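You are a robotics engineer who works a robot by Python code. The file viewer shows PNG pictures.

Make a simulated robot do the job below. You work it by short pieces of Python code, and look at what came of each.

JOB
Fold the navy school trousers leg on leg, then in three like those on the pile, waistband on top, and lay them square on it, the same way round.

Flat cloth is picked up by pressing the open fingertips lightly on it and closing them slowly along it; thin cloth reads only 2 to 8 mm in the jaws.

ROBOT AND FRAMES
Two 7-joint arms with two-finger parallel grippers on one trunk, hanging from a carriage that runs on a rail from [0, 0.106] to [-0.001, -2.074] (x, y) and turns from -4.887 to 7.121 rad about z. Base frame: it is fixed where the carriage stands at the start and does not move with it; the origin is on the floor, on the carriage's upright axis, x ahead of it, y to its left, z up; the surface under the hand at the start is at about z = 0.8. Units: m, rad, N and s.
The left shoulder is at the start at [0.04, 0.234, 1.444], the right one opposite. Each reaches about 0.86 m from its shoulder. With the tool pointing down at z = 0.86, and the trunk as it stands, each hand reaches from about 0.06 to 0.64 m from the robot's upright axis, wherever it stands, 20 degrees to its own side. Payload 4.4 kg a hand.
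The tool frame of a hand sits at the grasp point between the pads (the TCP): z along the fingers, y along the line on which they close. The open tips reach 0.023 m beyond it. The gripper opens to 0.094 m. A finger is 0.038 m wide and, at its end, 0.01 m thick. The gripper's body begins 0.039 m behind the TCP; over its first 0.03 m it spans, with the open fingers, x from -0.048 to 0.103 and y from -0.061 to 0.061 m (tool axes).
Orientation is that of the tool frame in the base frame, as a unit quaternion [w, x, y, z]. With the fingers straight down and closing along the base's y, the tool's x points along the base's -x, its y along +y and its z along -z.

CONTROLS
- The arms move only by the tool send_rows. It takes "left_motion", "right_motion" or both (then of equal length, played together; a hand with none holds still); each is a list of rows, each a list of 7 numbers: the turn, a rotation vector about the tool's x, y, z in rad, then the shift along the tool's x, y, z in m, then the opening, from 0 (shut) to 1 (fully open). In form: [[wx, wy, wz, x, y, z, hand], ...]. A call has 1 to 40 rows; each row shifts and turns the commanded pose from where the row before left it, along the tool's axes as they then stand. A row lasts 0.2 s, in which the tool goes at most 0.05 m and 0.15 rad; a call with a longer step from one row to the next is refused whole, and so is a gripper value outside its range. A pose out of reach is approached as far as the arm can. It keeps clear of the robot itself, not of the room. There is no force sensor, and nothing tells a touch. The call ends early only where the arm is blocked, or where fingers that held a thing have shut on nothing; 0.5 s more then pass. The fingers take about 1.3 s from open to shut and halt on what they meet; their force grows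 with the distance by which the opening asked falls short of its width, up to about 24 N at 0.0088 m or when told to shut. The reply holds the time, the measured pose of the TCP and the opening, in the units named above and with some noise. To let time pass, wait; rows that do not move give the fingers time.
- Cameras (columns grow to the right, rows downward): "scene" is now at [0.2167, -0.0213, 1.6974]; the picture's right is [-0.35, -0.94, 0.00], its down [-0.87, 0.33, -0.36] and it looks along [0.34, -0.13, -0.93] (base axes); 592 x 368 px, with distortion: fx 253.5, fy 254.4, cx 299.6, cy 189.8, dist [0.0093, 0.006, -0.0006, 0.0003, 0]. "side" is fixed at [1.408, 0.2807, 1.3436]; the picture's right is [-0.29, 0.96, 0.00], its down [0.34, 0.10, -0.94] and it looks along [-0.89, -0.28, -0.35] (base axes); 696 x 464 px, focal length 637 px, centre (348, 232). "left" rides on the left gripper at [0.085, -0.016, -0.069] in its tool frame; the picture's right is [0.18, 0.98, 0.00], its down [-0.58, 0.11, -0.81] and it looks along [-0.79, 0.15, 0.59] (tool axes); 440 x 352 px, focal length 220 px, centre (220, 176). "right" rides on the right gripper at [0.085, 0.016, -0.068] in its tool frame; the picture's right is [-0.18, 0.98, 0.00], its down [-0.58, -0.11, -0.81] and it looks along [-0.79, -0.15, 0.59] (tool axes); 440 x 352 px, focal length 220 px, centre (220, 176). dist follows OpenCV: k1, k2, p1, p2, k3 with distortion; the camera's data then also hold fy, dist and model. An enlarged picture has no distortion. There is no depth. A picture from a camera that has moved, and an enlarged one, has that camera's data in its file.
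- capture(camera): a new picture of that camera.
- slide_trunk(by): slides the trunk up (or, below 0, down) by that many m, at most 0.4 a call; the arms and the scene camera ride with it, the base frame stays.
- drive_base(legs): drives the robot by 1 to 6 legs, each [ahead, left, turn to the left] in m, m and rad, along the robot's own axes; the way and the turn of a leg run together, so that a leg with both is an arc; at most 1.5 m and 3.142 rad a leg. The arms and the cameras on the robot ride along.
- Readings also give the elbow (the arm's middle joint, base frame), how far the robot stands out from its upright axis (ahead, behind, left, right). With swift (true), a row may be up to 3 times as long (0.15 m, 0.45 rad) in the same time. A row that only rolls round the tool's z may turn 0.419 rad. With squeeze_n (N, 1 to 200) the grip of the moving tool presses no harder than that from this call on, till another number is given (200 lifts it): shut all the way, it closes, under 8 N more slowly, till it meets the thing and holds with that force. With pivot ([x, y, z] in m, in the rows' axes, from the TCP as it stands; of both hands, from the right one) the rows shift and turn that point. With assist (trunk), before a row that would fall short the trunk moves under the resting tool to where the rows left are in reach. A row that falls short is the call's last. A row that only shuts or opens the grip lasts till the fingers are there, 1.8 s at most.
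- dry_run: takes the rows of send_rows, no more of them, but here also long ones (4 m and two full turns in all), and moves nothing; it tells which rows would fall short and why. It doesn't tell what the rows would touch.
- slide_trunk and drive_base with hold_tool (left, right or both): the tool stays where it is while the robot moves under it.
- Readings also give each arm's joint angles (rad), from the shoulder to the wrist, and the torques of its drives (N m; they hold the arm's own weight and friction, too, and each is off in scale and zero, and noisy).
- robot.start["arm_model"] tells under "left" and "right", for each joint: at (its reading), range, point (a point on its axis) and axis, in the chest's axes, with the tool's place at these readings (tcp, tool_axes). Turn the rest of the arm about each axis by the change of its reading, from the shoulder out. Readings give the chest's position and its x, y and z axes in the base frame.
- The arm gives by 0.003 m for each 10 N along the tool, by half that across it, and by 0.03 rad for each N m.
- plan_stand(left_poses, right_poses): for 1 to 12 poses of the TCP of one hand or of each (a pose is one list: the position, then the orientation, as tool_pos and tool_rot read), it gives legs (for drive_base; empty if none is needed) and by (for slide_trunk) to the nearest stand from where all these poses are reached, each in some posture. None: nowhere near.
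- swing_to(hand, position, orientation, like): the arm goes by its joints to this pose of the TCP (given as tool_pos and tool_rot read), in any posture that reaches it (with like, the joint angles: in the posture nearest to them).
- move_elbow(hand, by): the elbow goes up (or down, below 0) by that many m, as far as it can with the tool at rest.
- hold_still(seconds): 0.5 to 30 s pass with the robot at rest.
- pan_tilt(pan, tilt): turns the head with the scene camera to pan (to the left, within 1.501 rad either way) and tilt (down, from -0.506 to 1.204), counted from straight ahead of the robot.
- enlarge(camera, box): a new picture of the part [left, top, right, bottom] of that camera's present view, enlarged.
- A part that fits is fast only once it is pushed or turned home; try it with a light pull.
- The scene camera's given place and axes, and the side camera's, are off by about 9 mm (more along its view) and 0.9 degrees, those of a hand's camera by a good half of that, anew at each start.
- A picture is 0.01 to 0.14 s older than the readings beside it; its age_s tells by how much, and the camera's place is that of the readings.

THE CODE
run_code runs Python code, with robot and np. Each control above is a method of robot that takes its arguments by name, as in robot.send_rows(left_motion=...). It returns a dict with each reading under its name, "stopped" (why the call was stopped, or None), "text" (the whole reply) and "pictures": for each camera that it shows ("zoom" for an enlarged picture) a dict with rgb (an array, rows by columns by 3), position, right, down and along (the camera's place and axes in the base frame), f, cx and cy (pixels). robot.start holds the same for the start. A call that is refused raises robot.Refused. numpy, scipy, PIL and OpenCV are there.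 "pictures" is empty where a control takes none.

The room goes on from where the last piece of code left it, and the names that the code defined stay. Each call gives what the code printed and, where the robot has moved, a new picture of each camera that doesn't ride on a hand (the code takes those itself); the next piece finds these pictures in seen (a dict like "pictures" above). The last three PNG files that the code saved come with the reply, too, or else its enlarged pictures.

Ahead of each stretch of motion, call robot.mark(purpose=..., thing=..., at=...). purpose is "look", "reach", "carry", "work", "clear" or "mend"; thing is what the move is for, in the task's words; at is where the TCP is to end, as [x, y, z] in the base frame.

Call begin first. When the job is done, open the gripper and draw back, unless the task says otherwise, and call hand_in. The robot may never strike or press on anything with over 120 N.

Request:
begin()

```text
The code runs in /workdir/runs/start0.
time: 0.0
left_tool_pos: [0.3896, 0.2236, 1.0435]
left_tool_rot: [0.001, 0.0, 1.0, 0.0]
left_finger_gap: 0.094
left_joint angles: [0.127, 0.38, -0.347, 2.035, 0.44, -1.988, 0.513]
left_joint torques: [14.4, 2.91, 2.96, 7.43, 0.05, 0.02, 0.01]
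left_elbow: [0.114, 0.364, 1.099]
right_tool_pos: [0.5848, -0.2091, 1.1171]
right_tool_rot: [0.0, 0.0, 1.0, 0.0]
right_finger_gap: 0.094
right_joint angles: [0.923, 0.524, -0.974, 1.433, 0.99, -1.698, 0.702]
right_joint torques: [21.88, 1.8, 8.19, 6.04, 0.14, -0.13, 0.03]
right_elbow: [0.32, -0.399, 1.255]
trunk travel left (down, up): [-0.581, 0.189]
robot x, y, heading: [-0.0031, -0.0004, 0.0]
stands out: [0.64, 0.09, 0.44, 0.48]
chest position: [0.0, 0.0, 1.4442]
chest axes: [[1.0, 0.0, 0.0], [0.0, 1.0, 0.0], [0.0, 0.0, 1.0]]
head pan, tilt: [-0.358, 1.201]
at 0 s; pictures: scene, side
```

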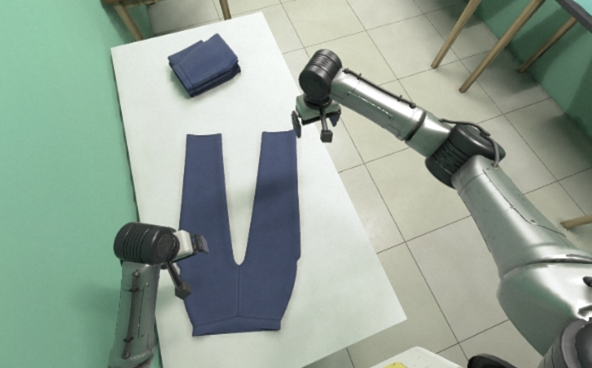

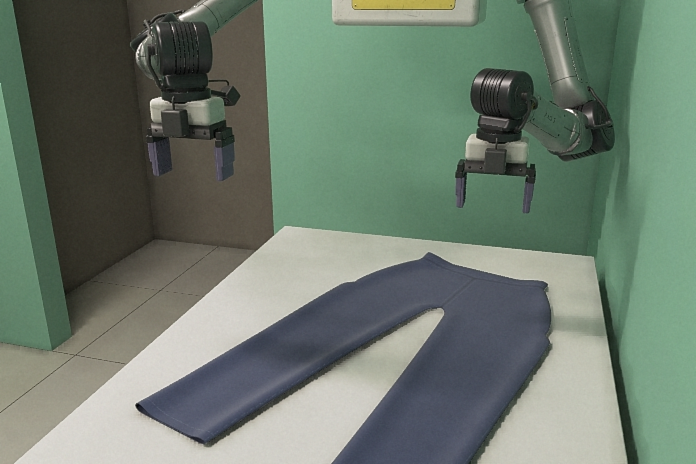

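```python
import numpy as np, cv2, json
from PIL import Image
s=robot.start
print([k for k in s.keys()])
for k,v in s['pictures'].items():
    print(k,{a:(b if a!='rgb' else b.shape) for a,b in v.items()})
print(s['arm_model'])
r=robot.enlarge(camera='scene',box=[150,20,260,110])
z=r['pictures']['zoom']; print({a:(b if a!='rgb' else b.shape) for a,b in z.items()})
Image.fromarray(z['rgb']).save('z1.png')
r=robot.enlarge(camera='scene',box=[130,110,370,350])
z=r['pictures']['zoom']; print({a:(b if a!='rgb' else b.shape) for a,b in z.items()})
Image.fromarray(z['rgb']).save('z2.png')
```

```text
['stopped', 'text', 'time', 'left_tool_pos', 'left_tool_rot', 'left_finger_gap', 'left_joint angles', 'left_joint torques', 'left_elbow', 'right_tool_pos', 'right_tool_rot', 'right_finger_gap', 'right_joint angles', 'right_joint torques', 'right_elbow', 'trunk travel left (down, up)', 'robot x, y, heading', 'stands out', 'chest position', 'chest axes', 'head pan, tilt', 'pictures', 'arm_model']
scene {'position': array([ 0.2167, -0.0213,  1.6974]), 'right': array([-0.3507, -0.9365,  0.    ]), 'down': array([-0.8729,  0.3268, -0.3624]), 'along': array([ 0.3393, -0.1271, -0.932 ]), 'f': 253.5, 'cx': 299.6, 'cy': 189.8, 'fy': 254.4, 'dist': array([ 0.0093,  0.006 , -0.0006,  0.0003,  0.    ]), 'model': 'radial', 'age_s': 0.016, 'rgb': (368, 592, 3)}
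right {'position': array([ 0.4996, -0.1928,  1.1854]), 'right': array([ 1.835e-01,  9.830e-01, -1.000e-04]), 'down': array([ 0.5828, -0.1088,  0.8054]), 'along': array([ 0.7916, -0.1478, -0.5929]), 'f': 220.2, 'cx': 220.0, 'cy': 176.0, 'age_s': 0.043, 'rgb': (352, 440, 3)}
left {'position': array([0.3047, 0.2072, 1.1122]), 'right': array([-1.847e-01,  9.828e-01,  9.000e-04]), 'down': array([0.5819, 0.1086, 0.806 ]), 'along': array([ 0.7921,  0.1493, -0.592 ]), 'f': 220.2, 'cx': 220.0, 'cy': 176.0, 'age_s': 0.042, 'rgb': (352, 440, 3)}
side {'position': array([1.408 , 0.2807, 1.3436]), 'right': array([-0.2944,  0.9557,  0.    ]), 'down': array([ 0.3361,  0.1035, -0.9361]), 'along': array([-0.8946, -0.2755, -0.3517]), 'f': 637.4, 'cx': 348.0, 'cy': 232.0, 'age_s': 0.111, 'rgb': (464, 696, 3)}
{'left': {'at': [0.12723, 0.38083, -0.34732, 2.03436, 0.43982, -1.9881, 0.51313], 'range': [[-1.15192, 2.96706], [-0.40143, 2.56563], [-2.56563, 2.56563], [0.03491, 2.51327], [-2.86234, 2.86234], [-2.00713, 2.00713], [-3.00197, 3.00197]], 'point': [[0.04, 0.1614, 0.0], [0.04, 0.2344, 0.0], [0.0532, 0.2761, -0.1034], [0.1138, 0.3637, -0.345], [0.2132, 0.3229, -0.3286], [0.3894, 0.2236, -0.2387], [0.3895, 0.2236, -0.2937]], 'axis': [[0.0, -1.0, 0.0], [0.9919, 0.0, 0.1269], [-0.1178, -0.3717, 0.9208], [-0.2932, -0.8729, -0.3899], [-0.796, 0.4488, -0.4062], [-0.4908, -0.8713, -0.0009], [-0.0013, -0.0003, 1.0]], 'slides': [False, False, False, False, False, False, False], 'tcp': [0.3896, 0.2236, -0.4007], 'tool_axes': [[-1.0, -0.0001, -0.0013], [-0.0001, 1.0, 0.0003], [0.0013, 0.0003, -1.0]]}, 'right': {'at': [0.9238, 0.52325, -0.9732, 1.43326, 0.98925, -1.69768, 0.70197], 'range': [[-1.15192, 2.96706], [-0.40143, 2.56563], [-2.56563, 2.56563], [0.03491, 2.51327], [-2.86234, 2.86234], [-2.00713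, 2.00713], [-3.00197, 3.00197]], 'point': [[0.04, -0.1614, 0.0], [0.04, -0.2343, 0.0], [0.1176, -0.2905, -0.0586], [0.3197, -0.3991, -0.1892], [0.4172, -0.3509, -0.1931], [0.5848, -0.2091, -0.1651], [0.5848, -0.2091, -0.2201]], 'axis': [[0.0, -1.0, 0.0], [-0.6027, 0.0, -0.7979], [0.6911, -0.4998, -0.5221], [0.2739, -0.4874, 0.8291], [0.7572, 0.6408, 0.1265], [0.6459, -0.7634, 0.0004], [0.0003, -0.0002, -1.0]], 'slides': [False, False, False, False, False, False, False], 'tcp': [0.5848, -0.2091, -0.3271], 'tool_axes': [[-1.0, -0.0002, -0.0003], [-0.0002, 1.0, -0.0002], [0.0003, -0.0002, -1.0]]}}
{'position': array([ 0.2167, -0.0213,  1.6974]), 'right': array([-0.3507, -0.9365,  0.    ]), 'down': array([-0.8729,  0.3268, -0.3624]), 'along': array([ 0.3393, -0.1271, -0.932 ]), 'f': 1062.2, 'cx': 690.3, 'cy': 704.1, 'age_s': 0.016, 'rgb': (373, 592, 3)}
{'position': array([ 0.2167, -0.0213,  1.6974]), 'right': array([-0.3507, -0.9365,  0.    ]), 'down': array([-0.8729,  0.3268, -0.3624]), 'along': array([ 0.3393, -0.1271, -0.932 ]), 'f': 396.9, 'cx': 373.0, 'cy': 124.2, 'age_s': 0.016, 'rgb': (373, 592, 3)}
at 0 s; pictures: z1.png, z2.png
```

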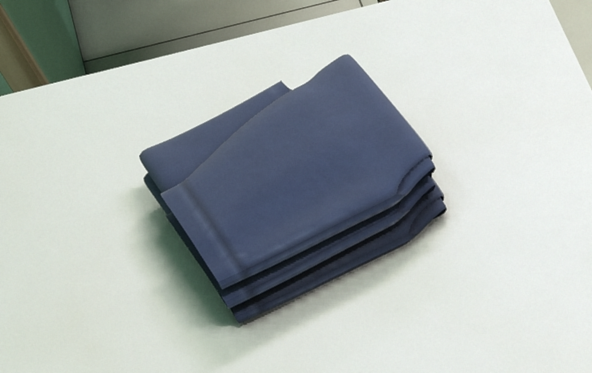

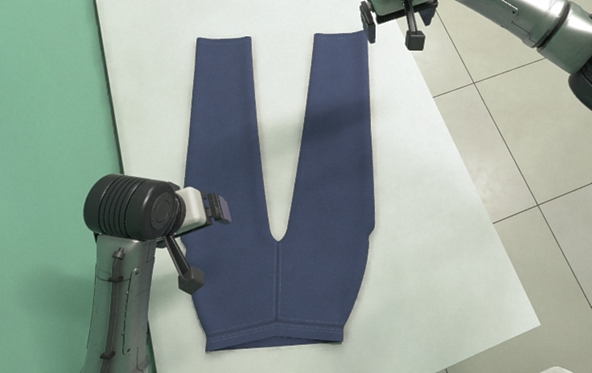

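```python
for c in ['left','right']:
    im=s['pictures'][c]['rgb']
    Image.fromarray(cv2.resize(im,None,fx=2,fy=2,interpolation=cv2.INTER_CUBIC)).save(c+'.png')
Image.fromarray(cv2.resize(s['pictures']['scene']['rgb'],None,fx=2.5,fy=2.5,interpolation=cv2.INTER_CUBIC)).save('sc.png')
```

```text
at 0 s; pictures: left.png, right.png, sc.png
```

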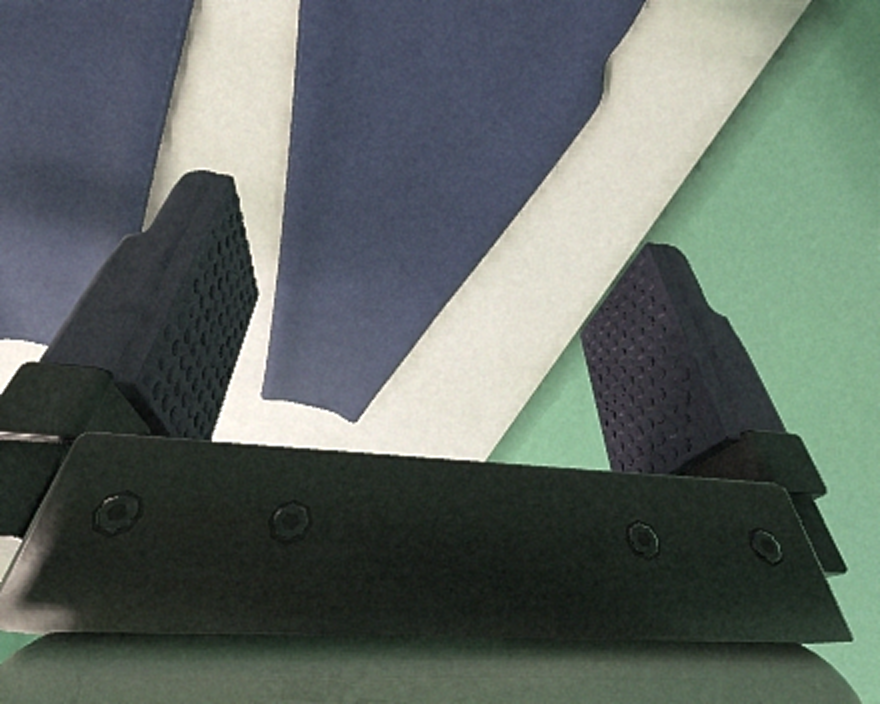

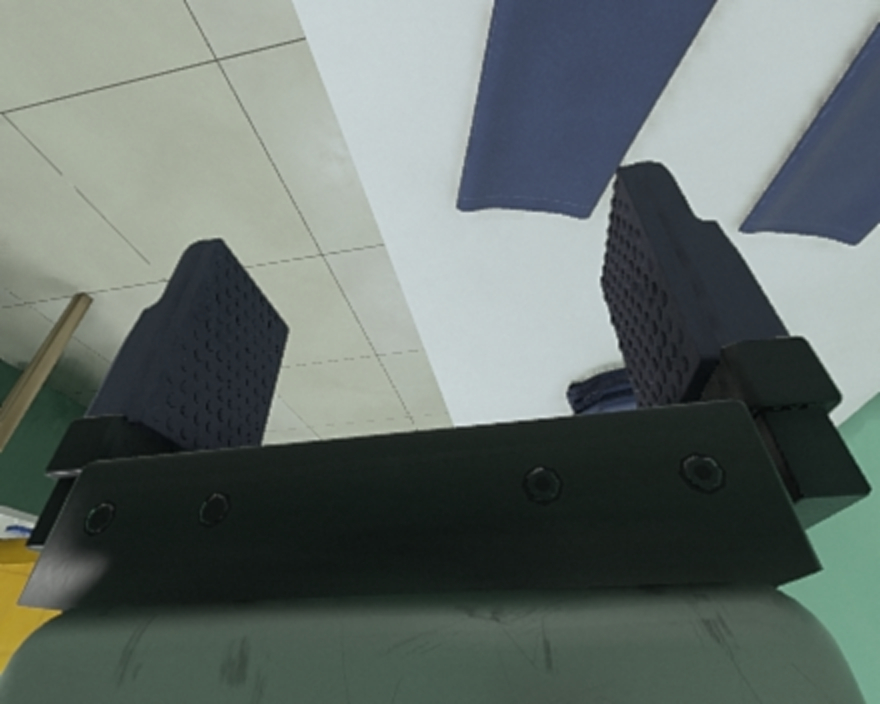

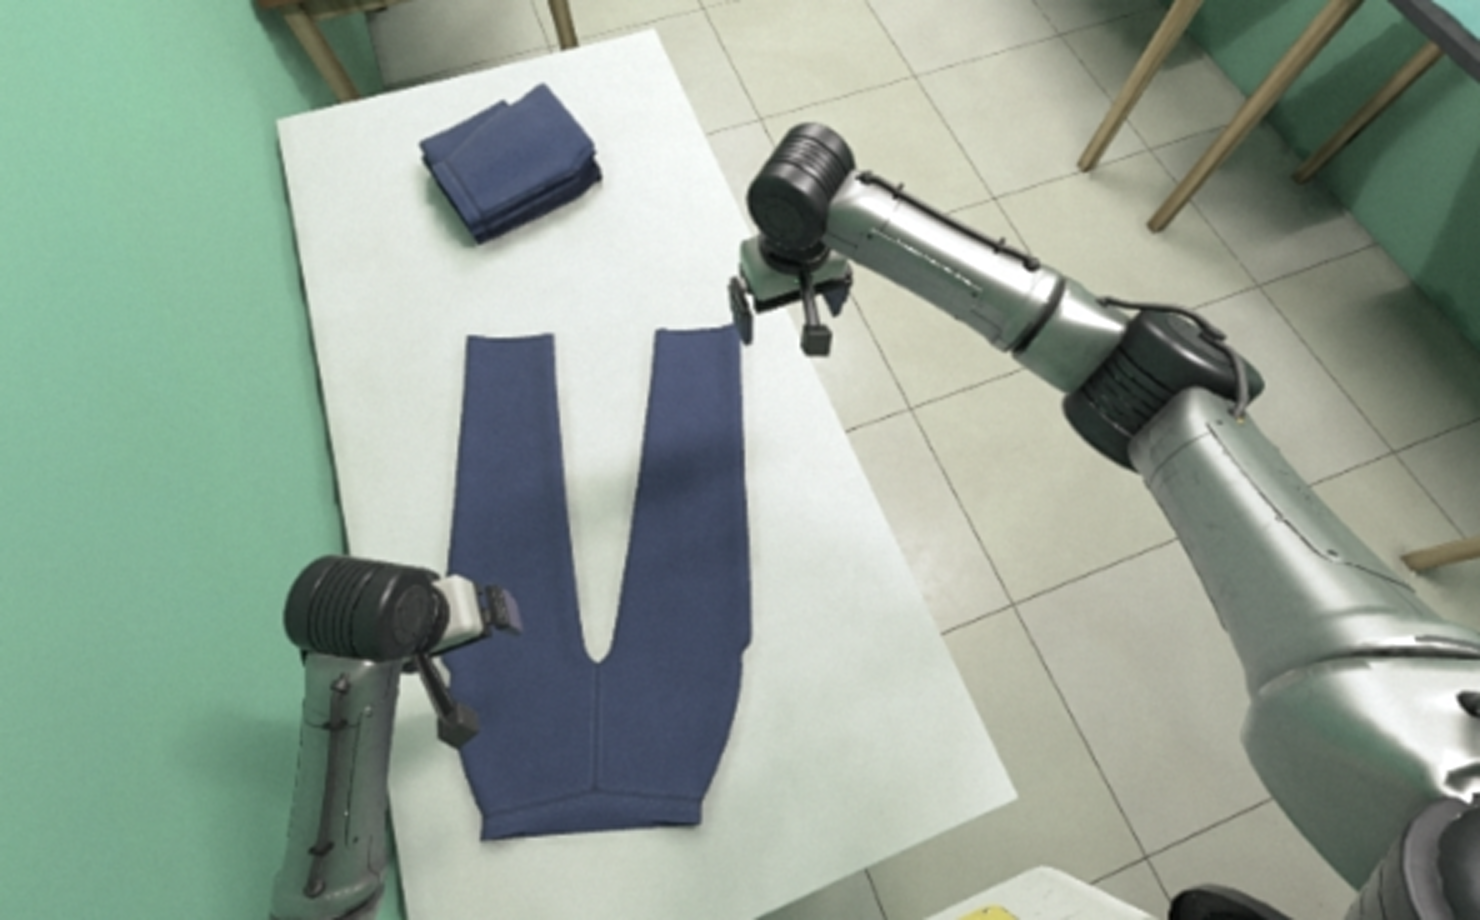

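```python
def ray(P,u,v):
    f=P['f']; fy=P.get('fy',f)
    if P.get('dist') is not None:
        K=np.array([[f,0,P['cx']],[0,fy,P['cy']],[0,0,1]])
        x,y=cv2.undistortPoints(np.array([[[u,v]]],float),K,np.array(P['dist'],float))[0,0]
    else:
        x,y=(u-P['cx'])/f,(v-P['cy'])/fy
    d=np.array(P['right'])*x+np.array(P['down'])*y+np.array(P['along'])
    return np.array(P['position']),d/np.linalg.norm(d)
def onz(P,u,v,z=0.8):
    o,d=ray(P,u,v); return o+d*(z-o[2])/d[2]
def tri(*obs):
    A=np.zeros((3,3));b=np.zeros(3)
    rs=[ray(*o) for o in obs]
    for o,d in rs:
        M=np.eye(3)-np.outer(d,d);A+=M;b+=M@o
    p=np.linalg.solve(A,b)
    return p,[float(np.linalg.norm(np.cross(p-o,d))) for o,d in rs]
def proj(P,p):
    q=np.asarray(p,float)-np.array(P['position'])
    x=q@np.array(P['right']);y=q@np.array(P['down']);z=q@np.array(P['along'])
    x=x/z;y=y/z
    if P.get('dist') is not None:
        k1,k2,p1,p2,k3=P['dist'];r2=x*x+y*y;k=1+k1*r2+k2*r2*r2+k3*r2**3
        x,y=x*k+2*p1*x*y+p2*(r2+2*x*x),y*k+p1*(r2+2*y*y)+2*p2*x*y
    return np.stack([P['cx']+P['f']*x,P['cy']+P.get('fy',P['f'])*y],-1)
def topview(P,x0,x1,y0,y1,z=0.8,res=0.001,grid=0.1):
    # picture: up = +x, left = +y
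    xs=np.arange(x1,x0,-res);ys=np.arange(y1,y0,-res)
    X,Y=np.meshgrid(xs,ys,indexing='ij')
    uv=proj(P,np.stack([X,Y,np.full_like(X,z)],-1)).astype(np.float32)
    im=cv2.remap(P['rgb'],uv[...,0],uv[...,1],cv2.INTER_CUBIC).copy()
    if grid:
        for x in np.arange(np.ceil(x0/grid)*grid,x1,grid):
            r=int(round((x1-x)/res)); im[r:r+1,::3]=(255,0,0); cv2.putText(im,'%.2f'%x,(2,r-2),0,0.4,(255,0,0),1)
        for y in np.arange(np.ceil(y0/grid)*grid,y1,grid):
            c=int(round((y1-y)/res)); im[::3,c:c+1]=(255,0,0); cv2.putText(im,'%.2f'%y,(c+2,12),0,0.4,(255,0,0),1)
    return im
np.set_printoptions(precision=4,suppress=True)
SC=s['pictures']['scene'];SD=s['pictures']['side'];L0=s['pictures']['left'];R0=s['pictures']['right']
k=2.5
def sc(u,v): return (SC,(u+0.5)/k-0.5,(v+0.5)/k-0.5)
print('tablecorner',tri(sc(1017,797),(SD,285,226)))
print('waistR',tri(sc(700,824),(SD,428,252)))
print('waistL',tri(sc(482,840),(SD,547,283)))
print('crotch',tri(sc(598,662),(SD,440,308)))
print('hemRout',tri(sc(738,325),(SD,136,405),(R0,457/2,208/2)))
print('hemRin',tri(sc(656,330),(SD,205,443),(R0,588/2,217/2)))
print('hemLin',tri(sc(553,335),(R0,740/2,230/2),(L0,262/2,398/2)))
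print('hemLout',tri(sc(468,336),(R0,857/2,244/2),(L0,356/2,421/2)))
Image.fromarray(topview(SC,-0.1,1.6,-0.5,0.6,res=0.0015)).save('top.png')
Image.fromarray(topview(SD,-0.1,1.0,-0.5,0.6,res=0.0015)).save('top2.png')
```

```text
tablecorner (array([ 0.0166, -0.3113,  0.7941]), [0.0020175153687031306, 0.0020175153687031497])
waistR (array([0.1311, 0.0729, 0.816 ]), [0.003370938736749918, 0.0033709387367498564])
waistL (array([0.2085, 0.3248, 0.8128]), [0.0055836163267956596, 0.0055836163267956405])
crotch (array([0.3613, 0.1396, 0.8043]), [0.0050235477122716555, 0.005023547712271667])
hemRout (array([ 0.7834, -0.2212,  0.8059]), [0.012951457249987934, 0.001238236658568899, 0.012684585571458984])
hemRin (array([ 0.8235, -0.0902,  0.8025]), [0.012781416083858068, 0.001684047685006141, 0.012871018247913589])
hemLin (array([0.8689, 0.0691, 0.8049]), [0.015173472730954382, 0.01267243796096424, 0.0056626193961124074])
hemLout (array([0.9115, 0.1993, 0.8076]), [0.01607312031623798, 0.01350788860066931, 0.006654693410653745])
at 0 s; pictures: top.png, top2.png
```

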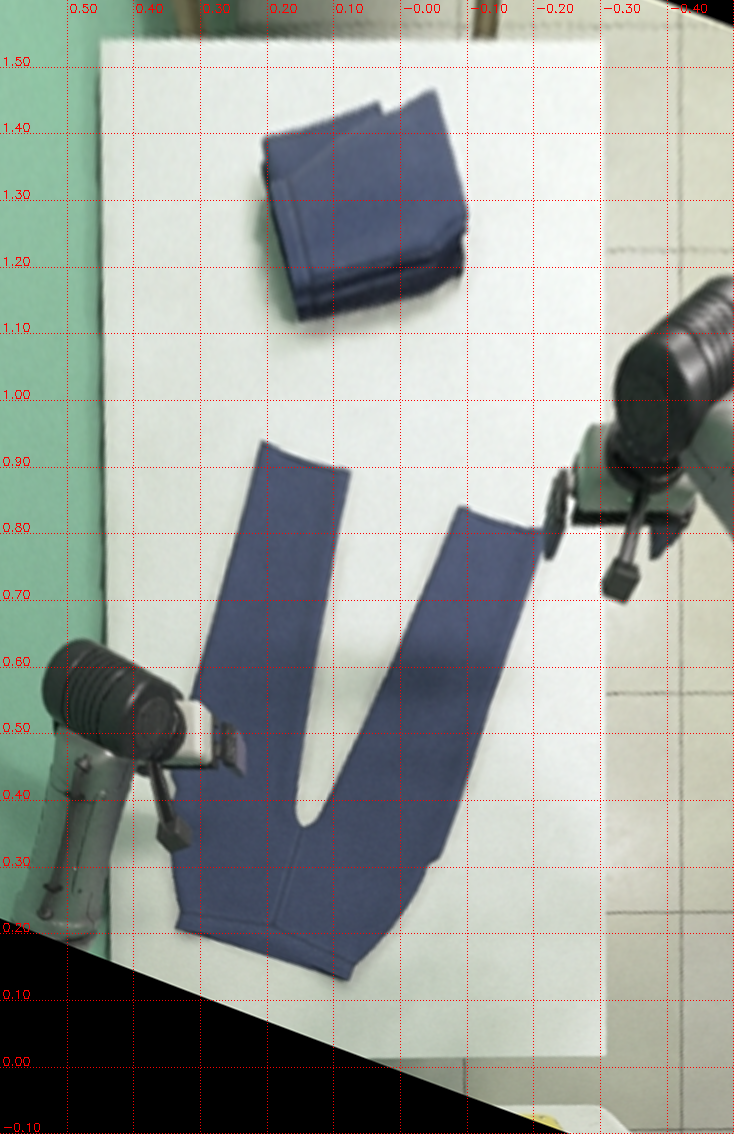

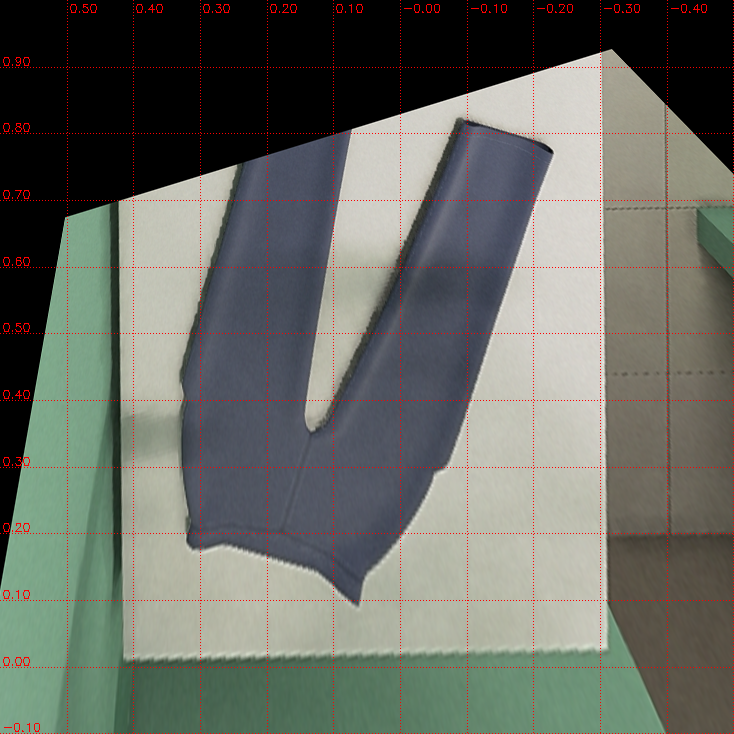

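```python
from scipy.spatial.transform import Rotation as Rot
def q_of(R):
    q=Rot.from_matrix(R).as_quat(); return [q[3],q[0],q[1],q[2]]
def R_of(q): return Rot.from_quat([q[1],q[2],q[3],q[0]]).as_matrix()
Rd=np.diag([-1.,1,-1])
def ori(yaw=0,pitch=0,roll=0):
    # yaw about z; pitch>0 leans the fingers toward the hand's forward (+x at yaw 0)
    return Rot.from_euler('z',yaw,degrees=True).as_matrix()@Rot.from_euler('y',-pitch,degrees=True).as_matrix()@Rot.from_euler('x',roll,degrees=True).as_matrix()@Rd
for x in [0.7,0.8,0.9,1.0,1.1,1.2,1.3]:
  for pitch in [0,45,80]:
    try:
        r=robot.plan_stand(left_poses=[[x,0.05,0.88]+q_of(ori(0,pitch))])
        print(x,pitch,r['text'][:300].replace('\n',' | '))
    except Exception as e: print(x,pitch,'ERR',e)
```

```text
0.7 0 legs: [[0.0, 0.0, -0.524]] | by: -0.4
0.7 45 legs: [[0.0, 0.0, -0.262]] | by: -0.3
0.7 80 legs: [] | by: -0.4
0.8 0 legs: [[0.0, 0.0, -1.047]] | by: -0.4
0.8 45 legs: [[0.0, 0.0, -0.524]] | by: -0.4
0.8 80 legs: [[0.0, 0.0, -0.524]] | by: -0.3
0.9 0 legs: [[0.0, 0.0748, 0.0], [0.0, 0.0, -1.571]] | by: -0.4
0.9 45 legs: [[0.0, 0.0, -1.047]] | by: -0.4
0.9 80 legs: [[0.0, 0.0, -1.047]] | by: -0.4
1.0 0 legs: None | by: None
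1.0 45 legs: [[0.0, 0.0, -1.047]] | by: -0.4
1.0 80 legs: [[0.0, 0.0, -1.047]] | by: -0.4
1.1 0 legs: None | by: None
1.1 45 legs: None | by: None
1.1 80 legs: None | by: None
1.2 0 legs: None | by: None
1.2 45 legs: None | by: None
1.2 80 legs: None | by: None
1.3 0 legs: None | by: None
1.3 45 legs: None | by: None
1.3 80 legs: None | by: None
at 0 s; pictures: scene, side
```

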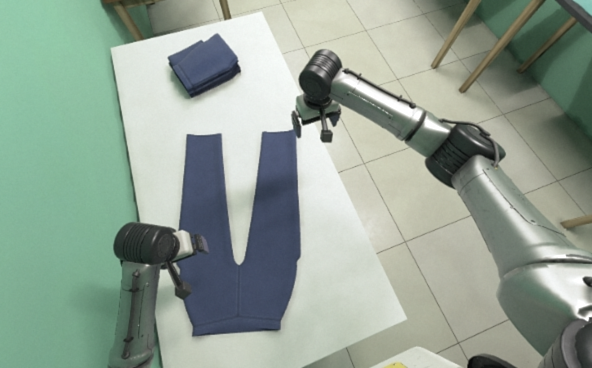

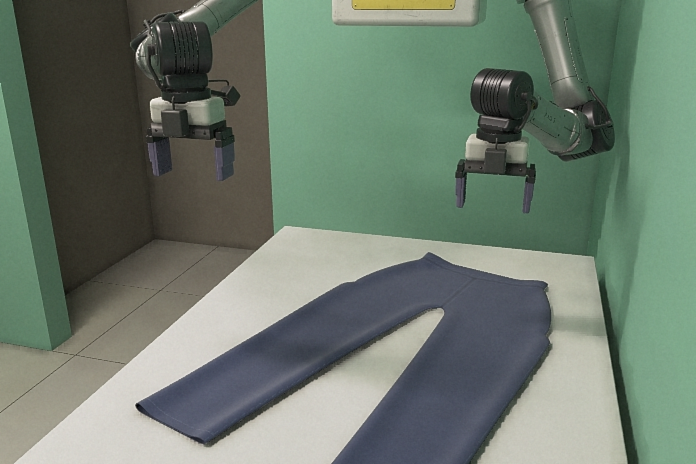

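```python
for p,yaw,pitch in [([0.5,-1.5,0.9],0,0),([1.2,-1.0,0.9],0,45),([-0.6,-1.0,0.9],180,0),([1.03,0.05,0.9],0,60),([1.05,0.05,0.9],0,75),([1.07,0.05,0.9],0,85),([1.09,0.05,0.9],0,90),([1.22,0.05,0.9],0,0),([1.22,0.05,0.9],90,0),([1.22,0.05,0.9],-90,0)]:
  for h in ['left_poses','right_poses']:
    try:
        r=robot.plan_stand(**{h:[p+q_of(ori(yaw,pitch))]})
        print(h,p,yaw,pitch,r['text'][:300].replace('\n',' | '))
    except Exception as e: print(p,'ERR',e)
r=robot.enlarge(camera='right',box=[260,160,340,224])
ZR=r['pictures']['zoom']; Image.fromarray(ZR['rgb']).save('zr.png')
r=robot.enlarge(camera='scene',box=[160,28,250,103])
ZP=r['pictures']['zoom']; Image.fromarray(cv2.resize(ZP['rgb'],None,fx=2,fy=2,interpolation=cv2.INTER_CUBIC)).save('zp.png')
```

```text
left_poses [0.5, -1.5, 0.9] 0 0 legs: [[-0.0003, -1.1252, 0.0], [0.0, 0.0, -1.047]] | by: -0.2
right_poses [0.5, -1.5, 0.9] 0 0 legs: [[-0.0002, -0.9752, 0.0]] | by: -0.3
left_poses [1.2, -1.0, 0.9] 0 45 legs: None | by: None
right_poses [1.2, -1.0, 0.9] 0 45 legs: None | by: None
left_poses [-0.6, -1.0, 0.9] 180 0 legs: [[-0.0002, -0.8252, 0.0], [0.0, 0.0, 1.047]] | by: -0.2
right_poses [-0.6, -1.0, 0.9] 180 0 legs: [[-0.0001, -0.6002, 0.0], [0.0, 0.0, -0.524]] | by: -0.3
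left_poses [1.03, 0.05, 0.9] 0 60 legs: [[0.0, 0.0, -1.571]] | by: -0.4
right_poses [1.03, 0.05, 0.9] 0 60 legs: [[0.0, 0.0, 1.571]] | by: -0.4
left_poses [1.05, 0.05, 0.9] 0 75 legs: [[0.0, 0.0748, 0.0], [0.0, 0.0, -1.571]] | by: -0.4
right_poses [1.05, 0.05, 0.9] 0 75 legs: [[0.0, 0.0, 1.571]] | by: -0.4
left_poses [1.07, 0.05, 0.9] 0 85 legs: None | by: None
right_poses [1.07, 0.05, 0.9] 0 85 legs: None | by: None
left_poses [1.09, 0.05, 0.9] 0 90 legs: None | by: None
right_poses [1.09, 0.05, 0.9] 0 90 legs: None | by: None
left_poses [1.22, 0.05, 0.9] 0 0 legs: None | by: None
right_poses [1.22, 0.05, 0.9] 0 0 legs: None | by: None
left_poses [1.22, 0.05, 0.9] 90 0 legs: None | by: None
right_poses [1.22, 0.05, 0.9] 90 0 legs: None | by: None
left_poses [1.22, 0.05, 0.9] -90 0 legs: None | by: None
right_poses [1.22, 0.05, 0.9] -90 0 legs: None | by: None
at 0 s; pictures: scene, side, zr.png, zp.png
```

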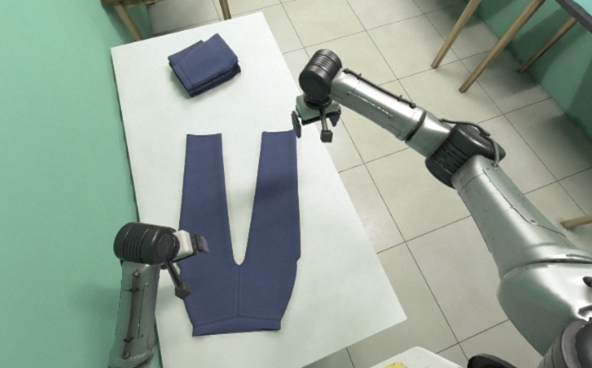

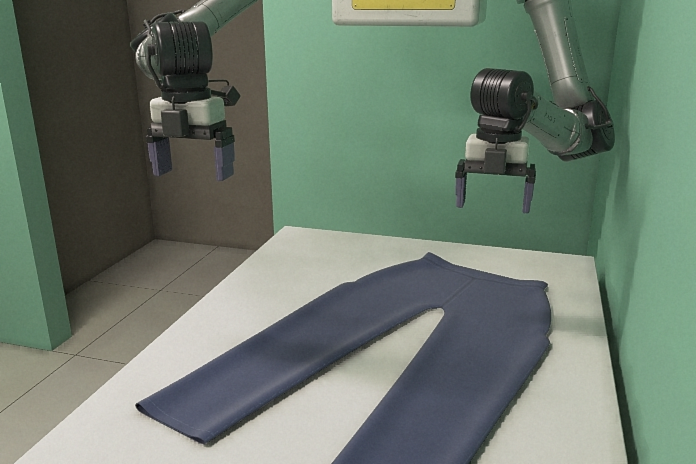

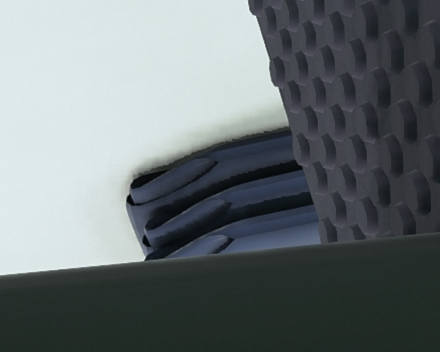

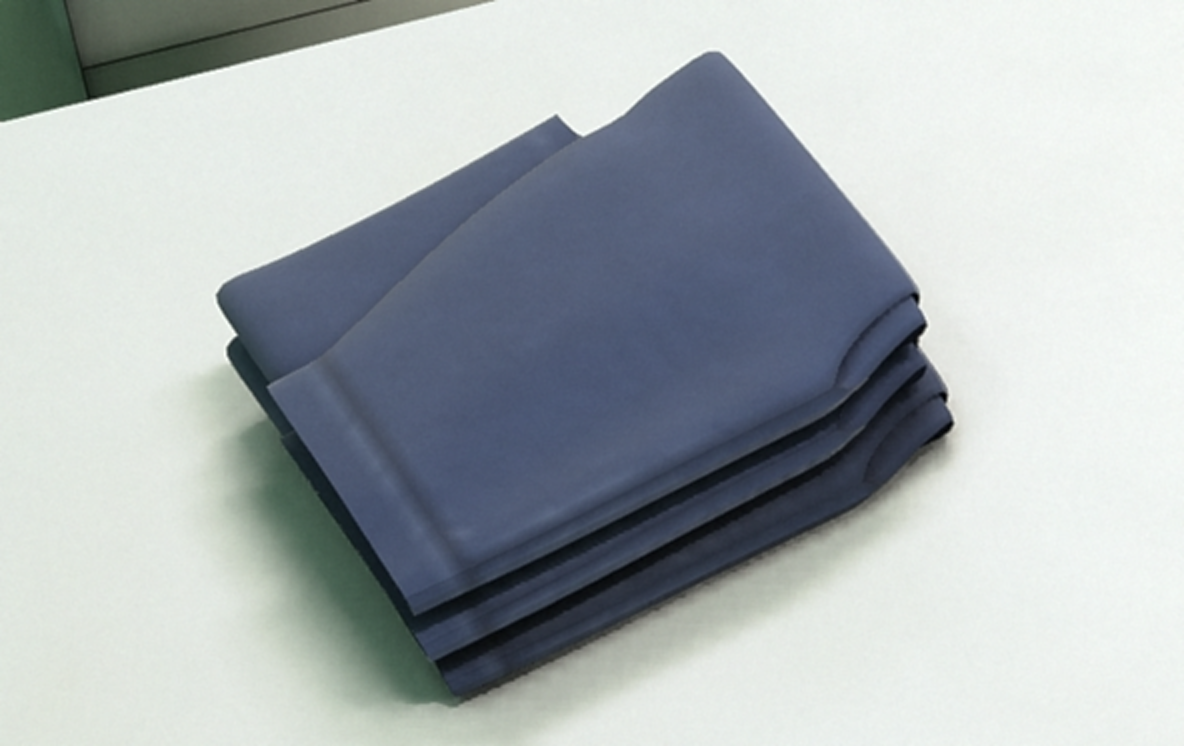

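```python
def zoom(cam,box,name,k=2):
    z=robot.enlarge(camera=cam,box=box)['pictures']['zoom']
    if name: Image.fromarray(cv2.resize(z['rgb'],None,fx=k,fy=k,interpolation=cv2.INTER_CUBIC)).save(name)
    return z
Z1=zoom('side',[400,230,580,350],'a.png')
Z2=zoom('side',[110,350,280,463],'b.png')
Z3=zoom('scene',[170,240,320,340],'c.png')
```

```text
at 0 s; pictures: a.png, b.png, c.png
```

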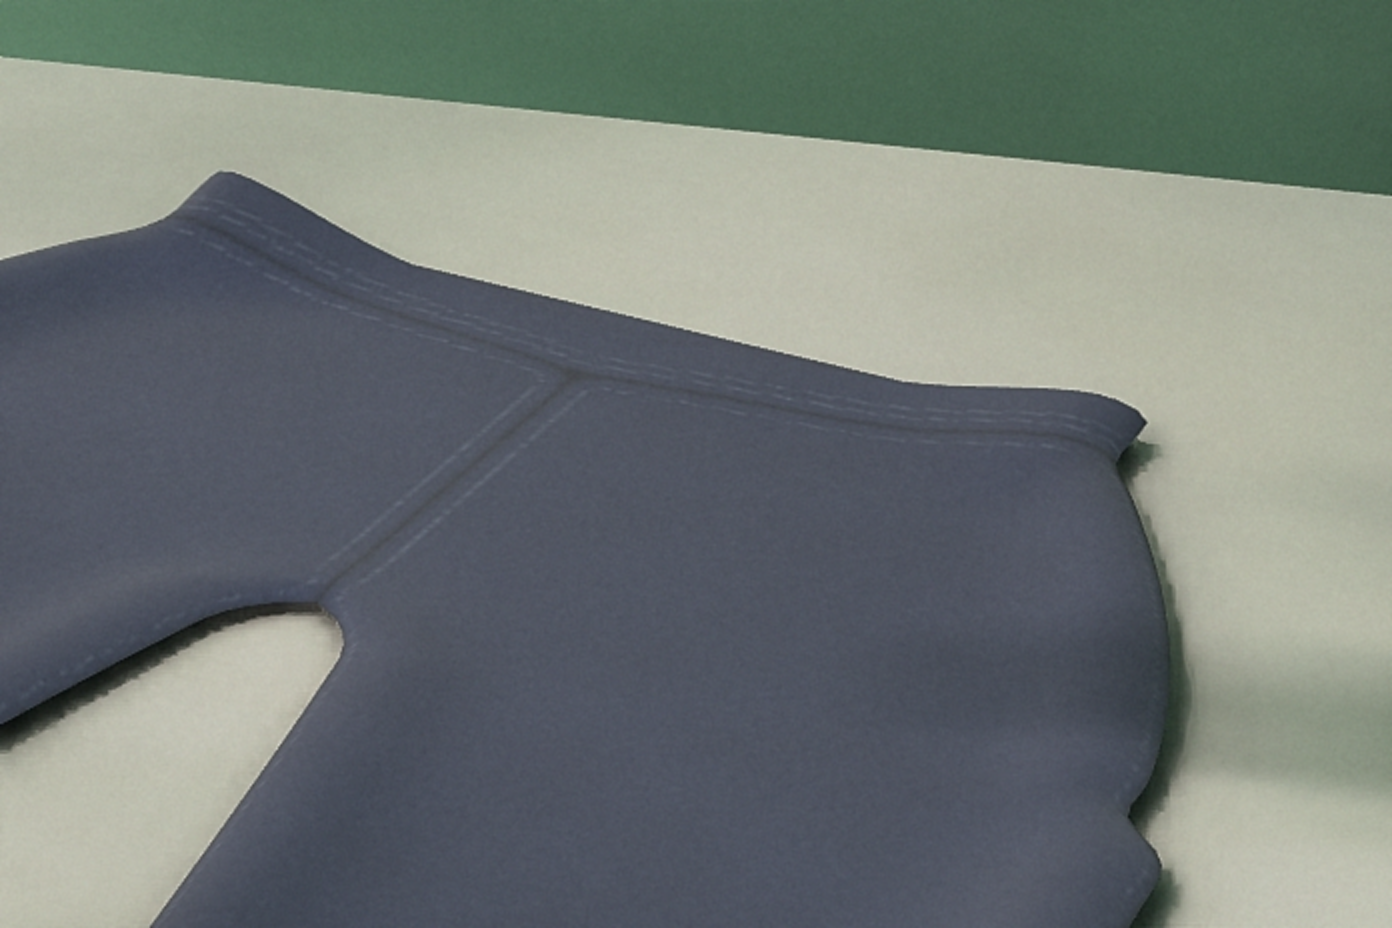

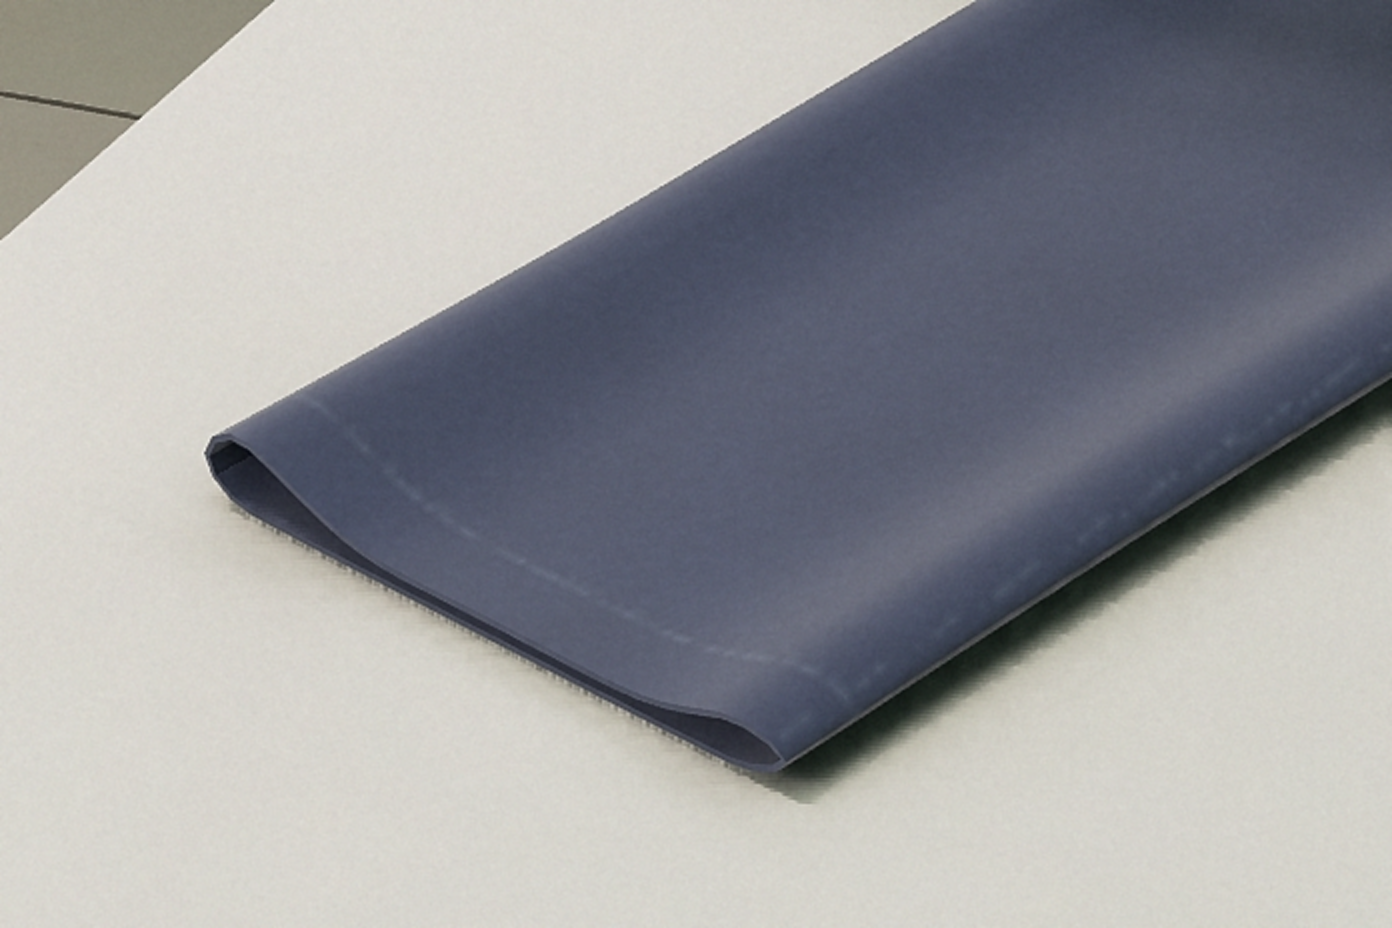

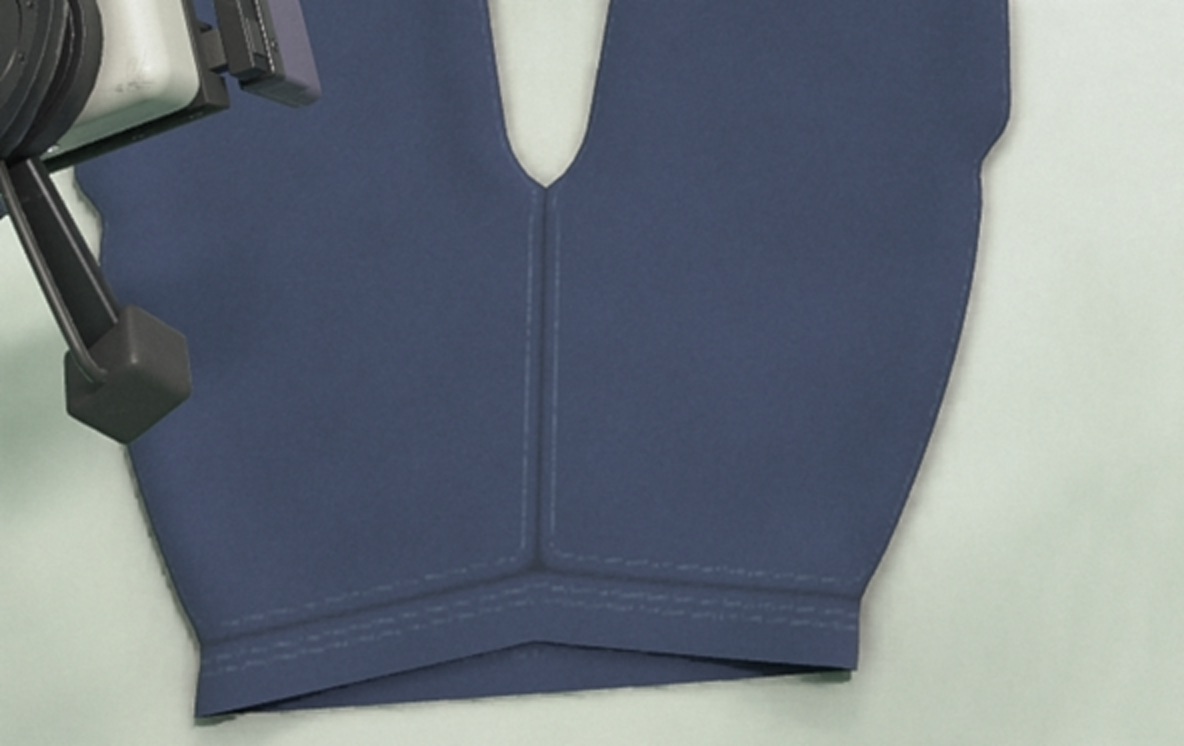

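```python
Z4=zoom('side',[110,90,270,197],'a.png')
Z5=zoom('side',[420,120,580,227],'b.png')
Z6=zoom('scene',[175,70,355,182],'c.png')
```

```text
at 0 s; pictures: a.png, b.png, c.png
```

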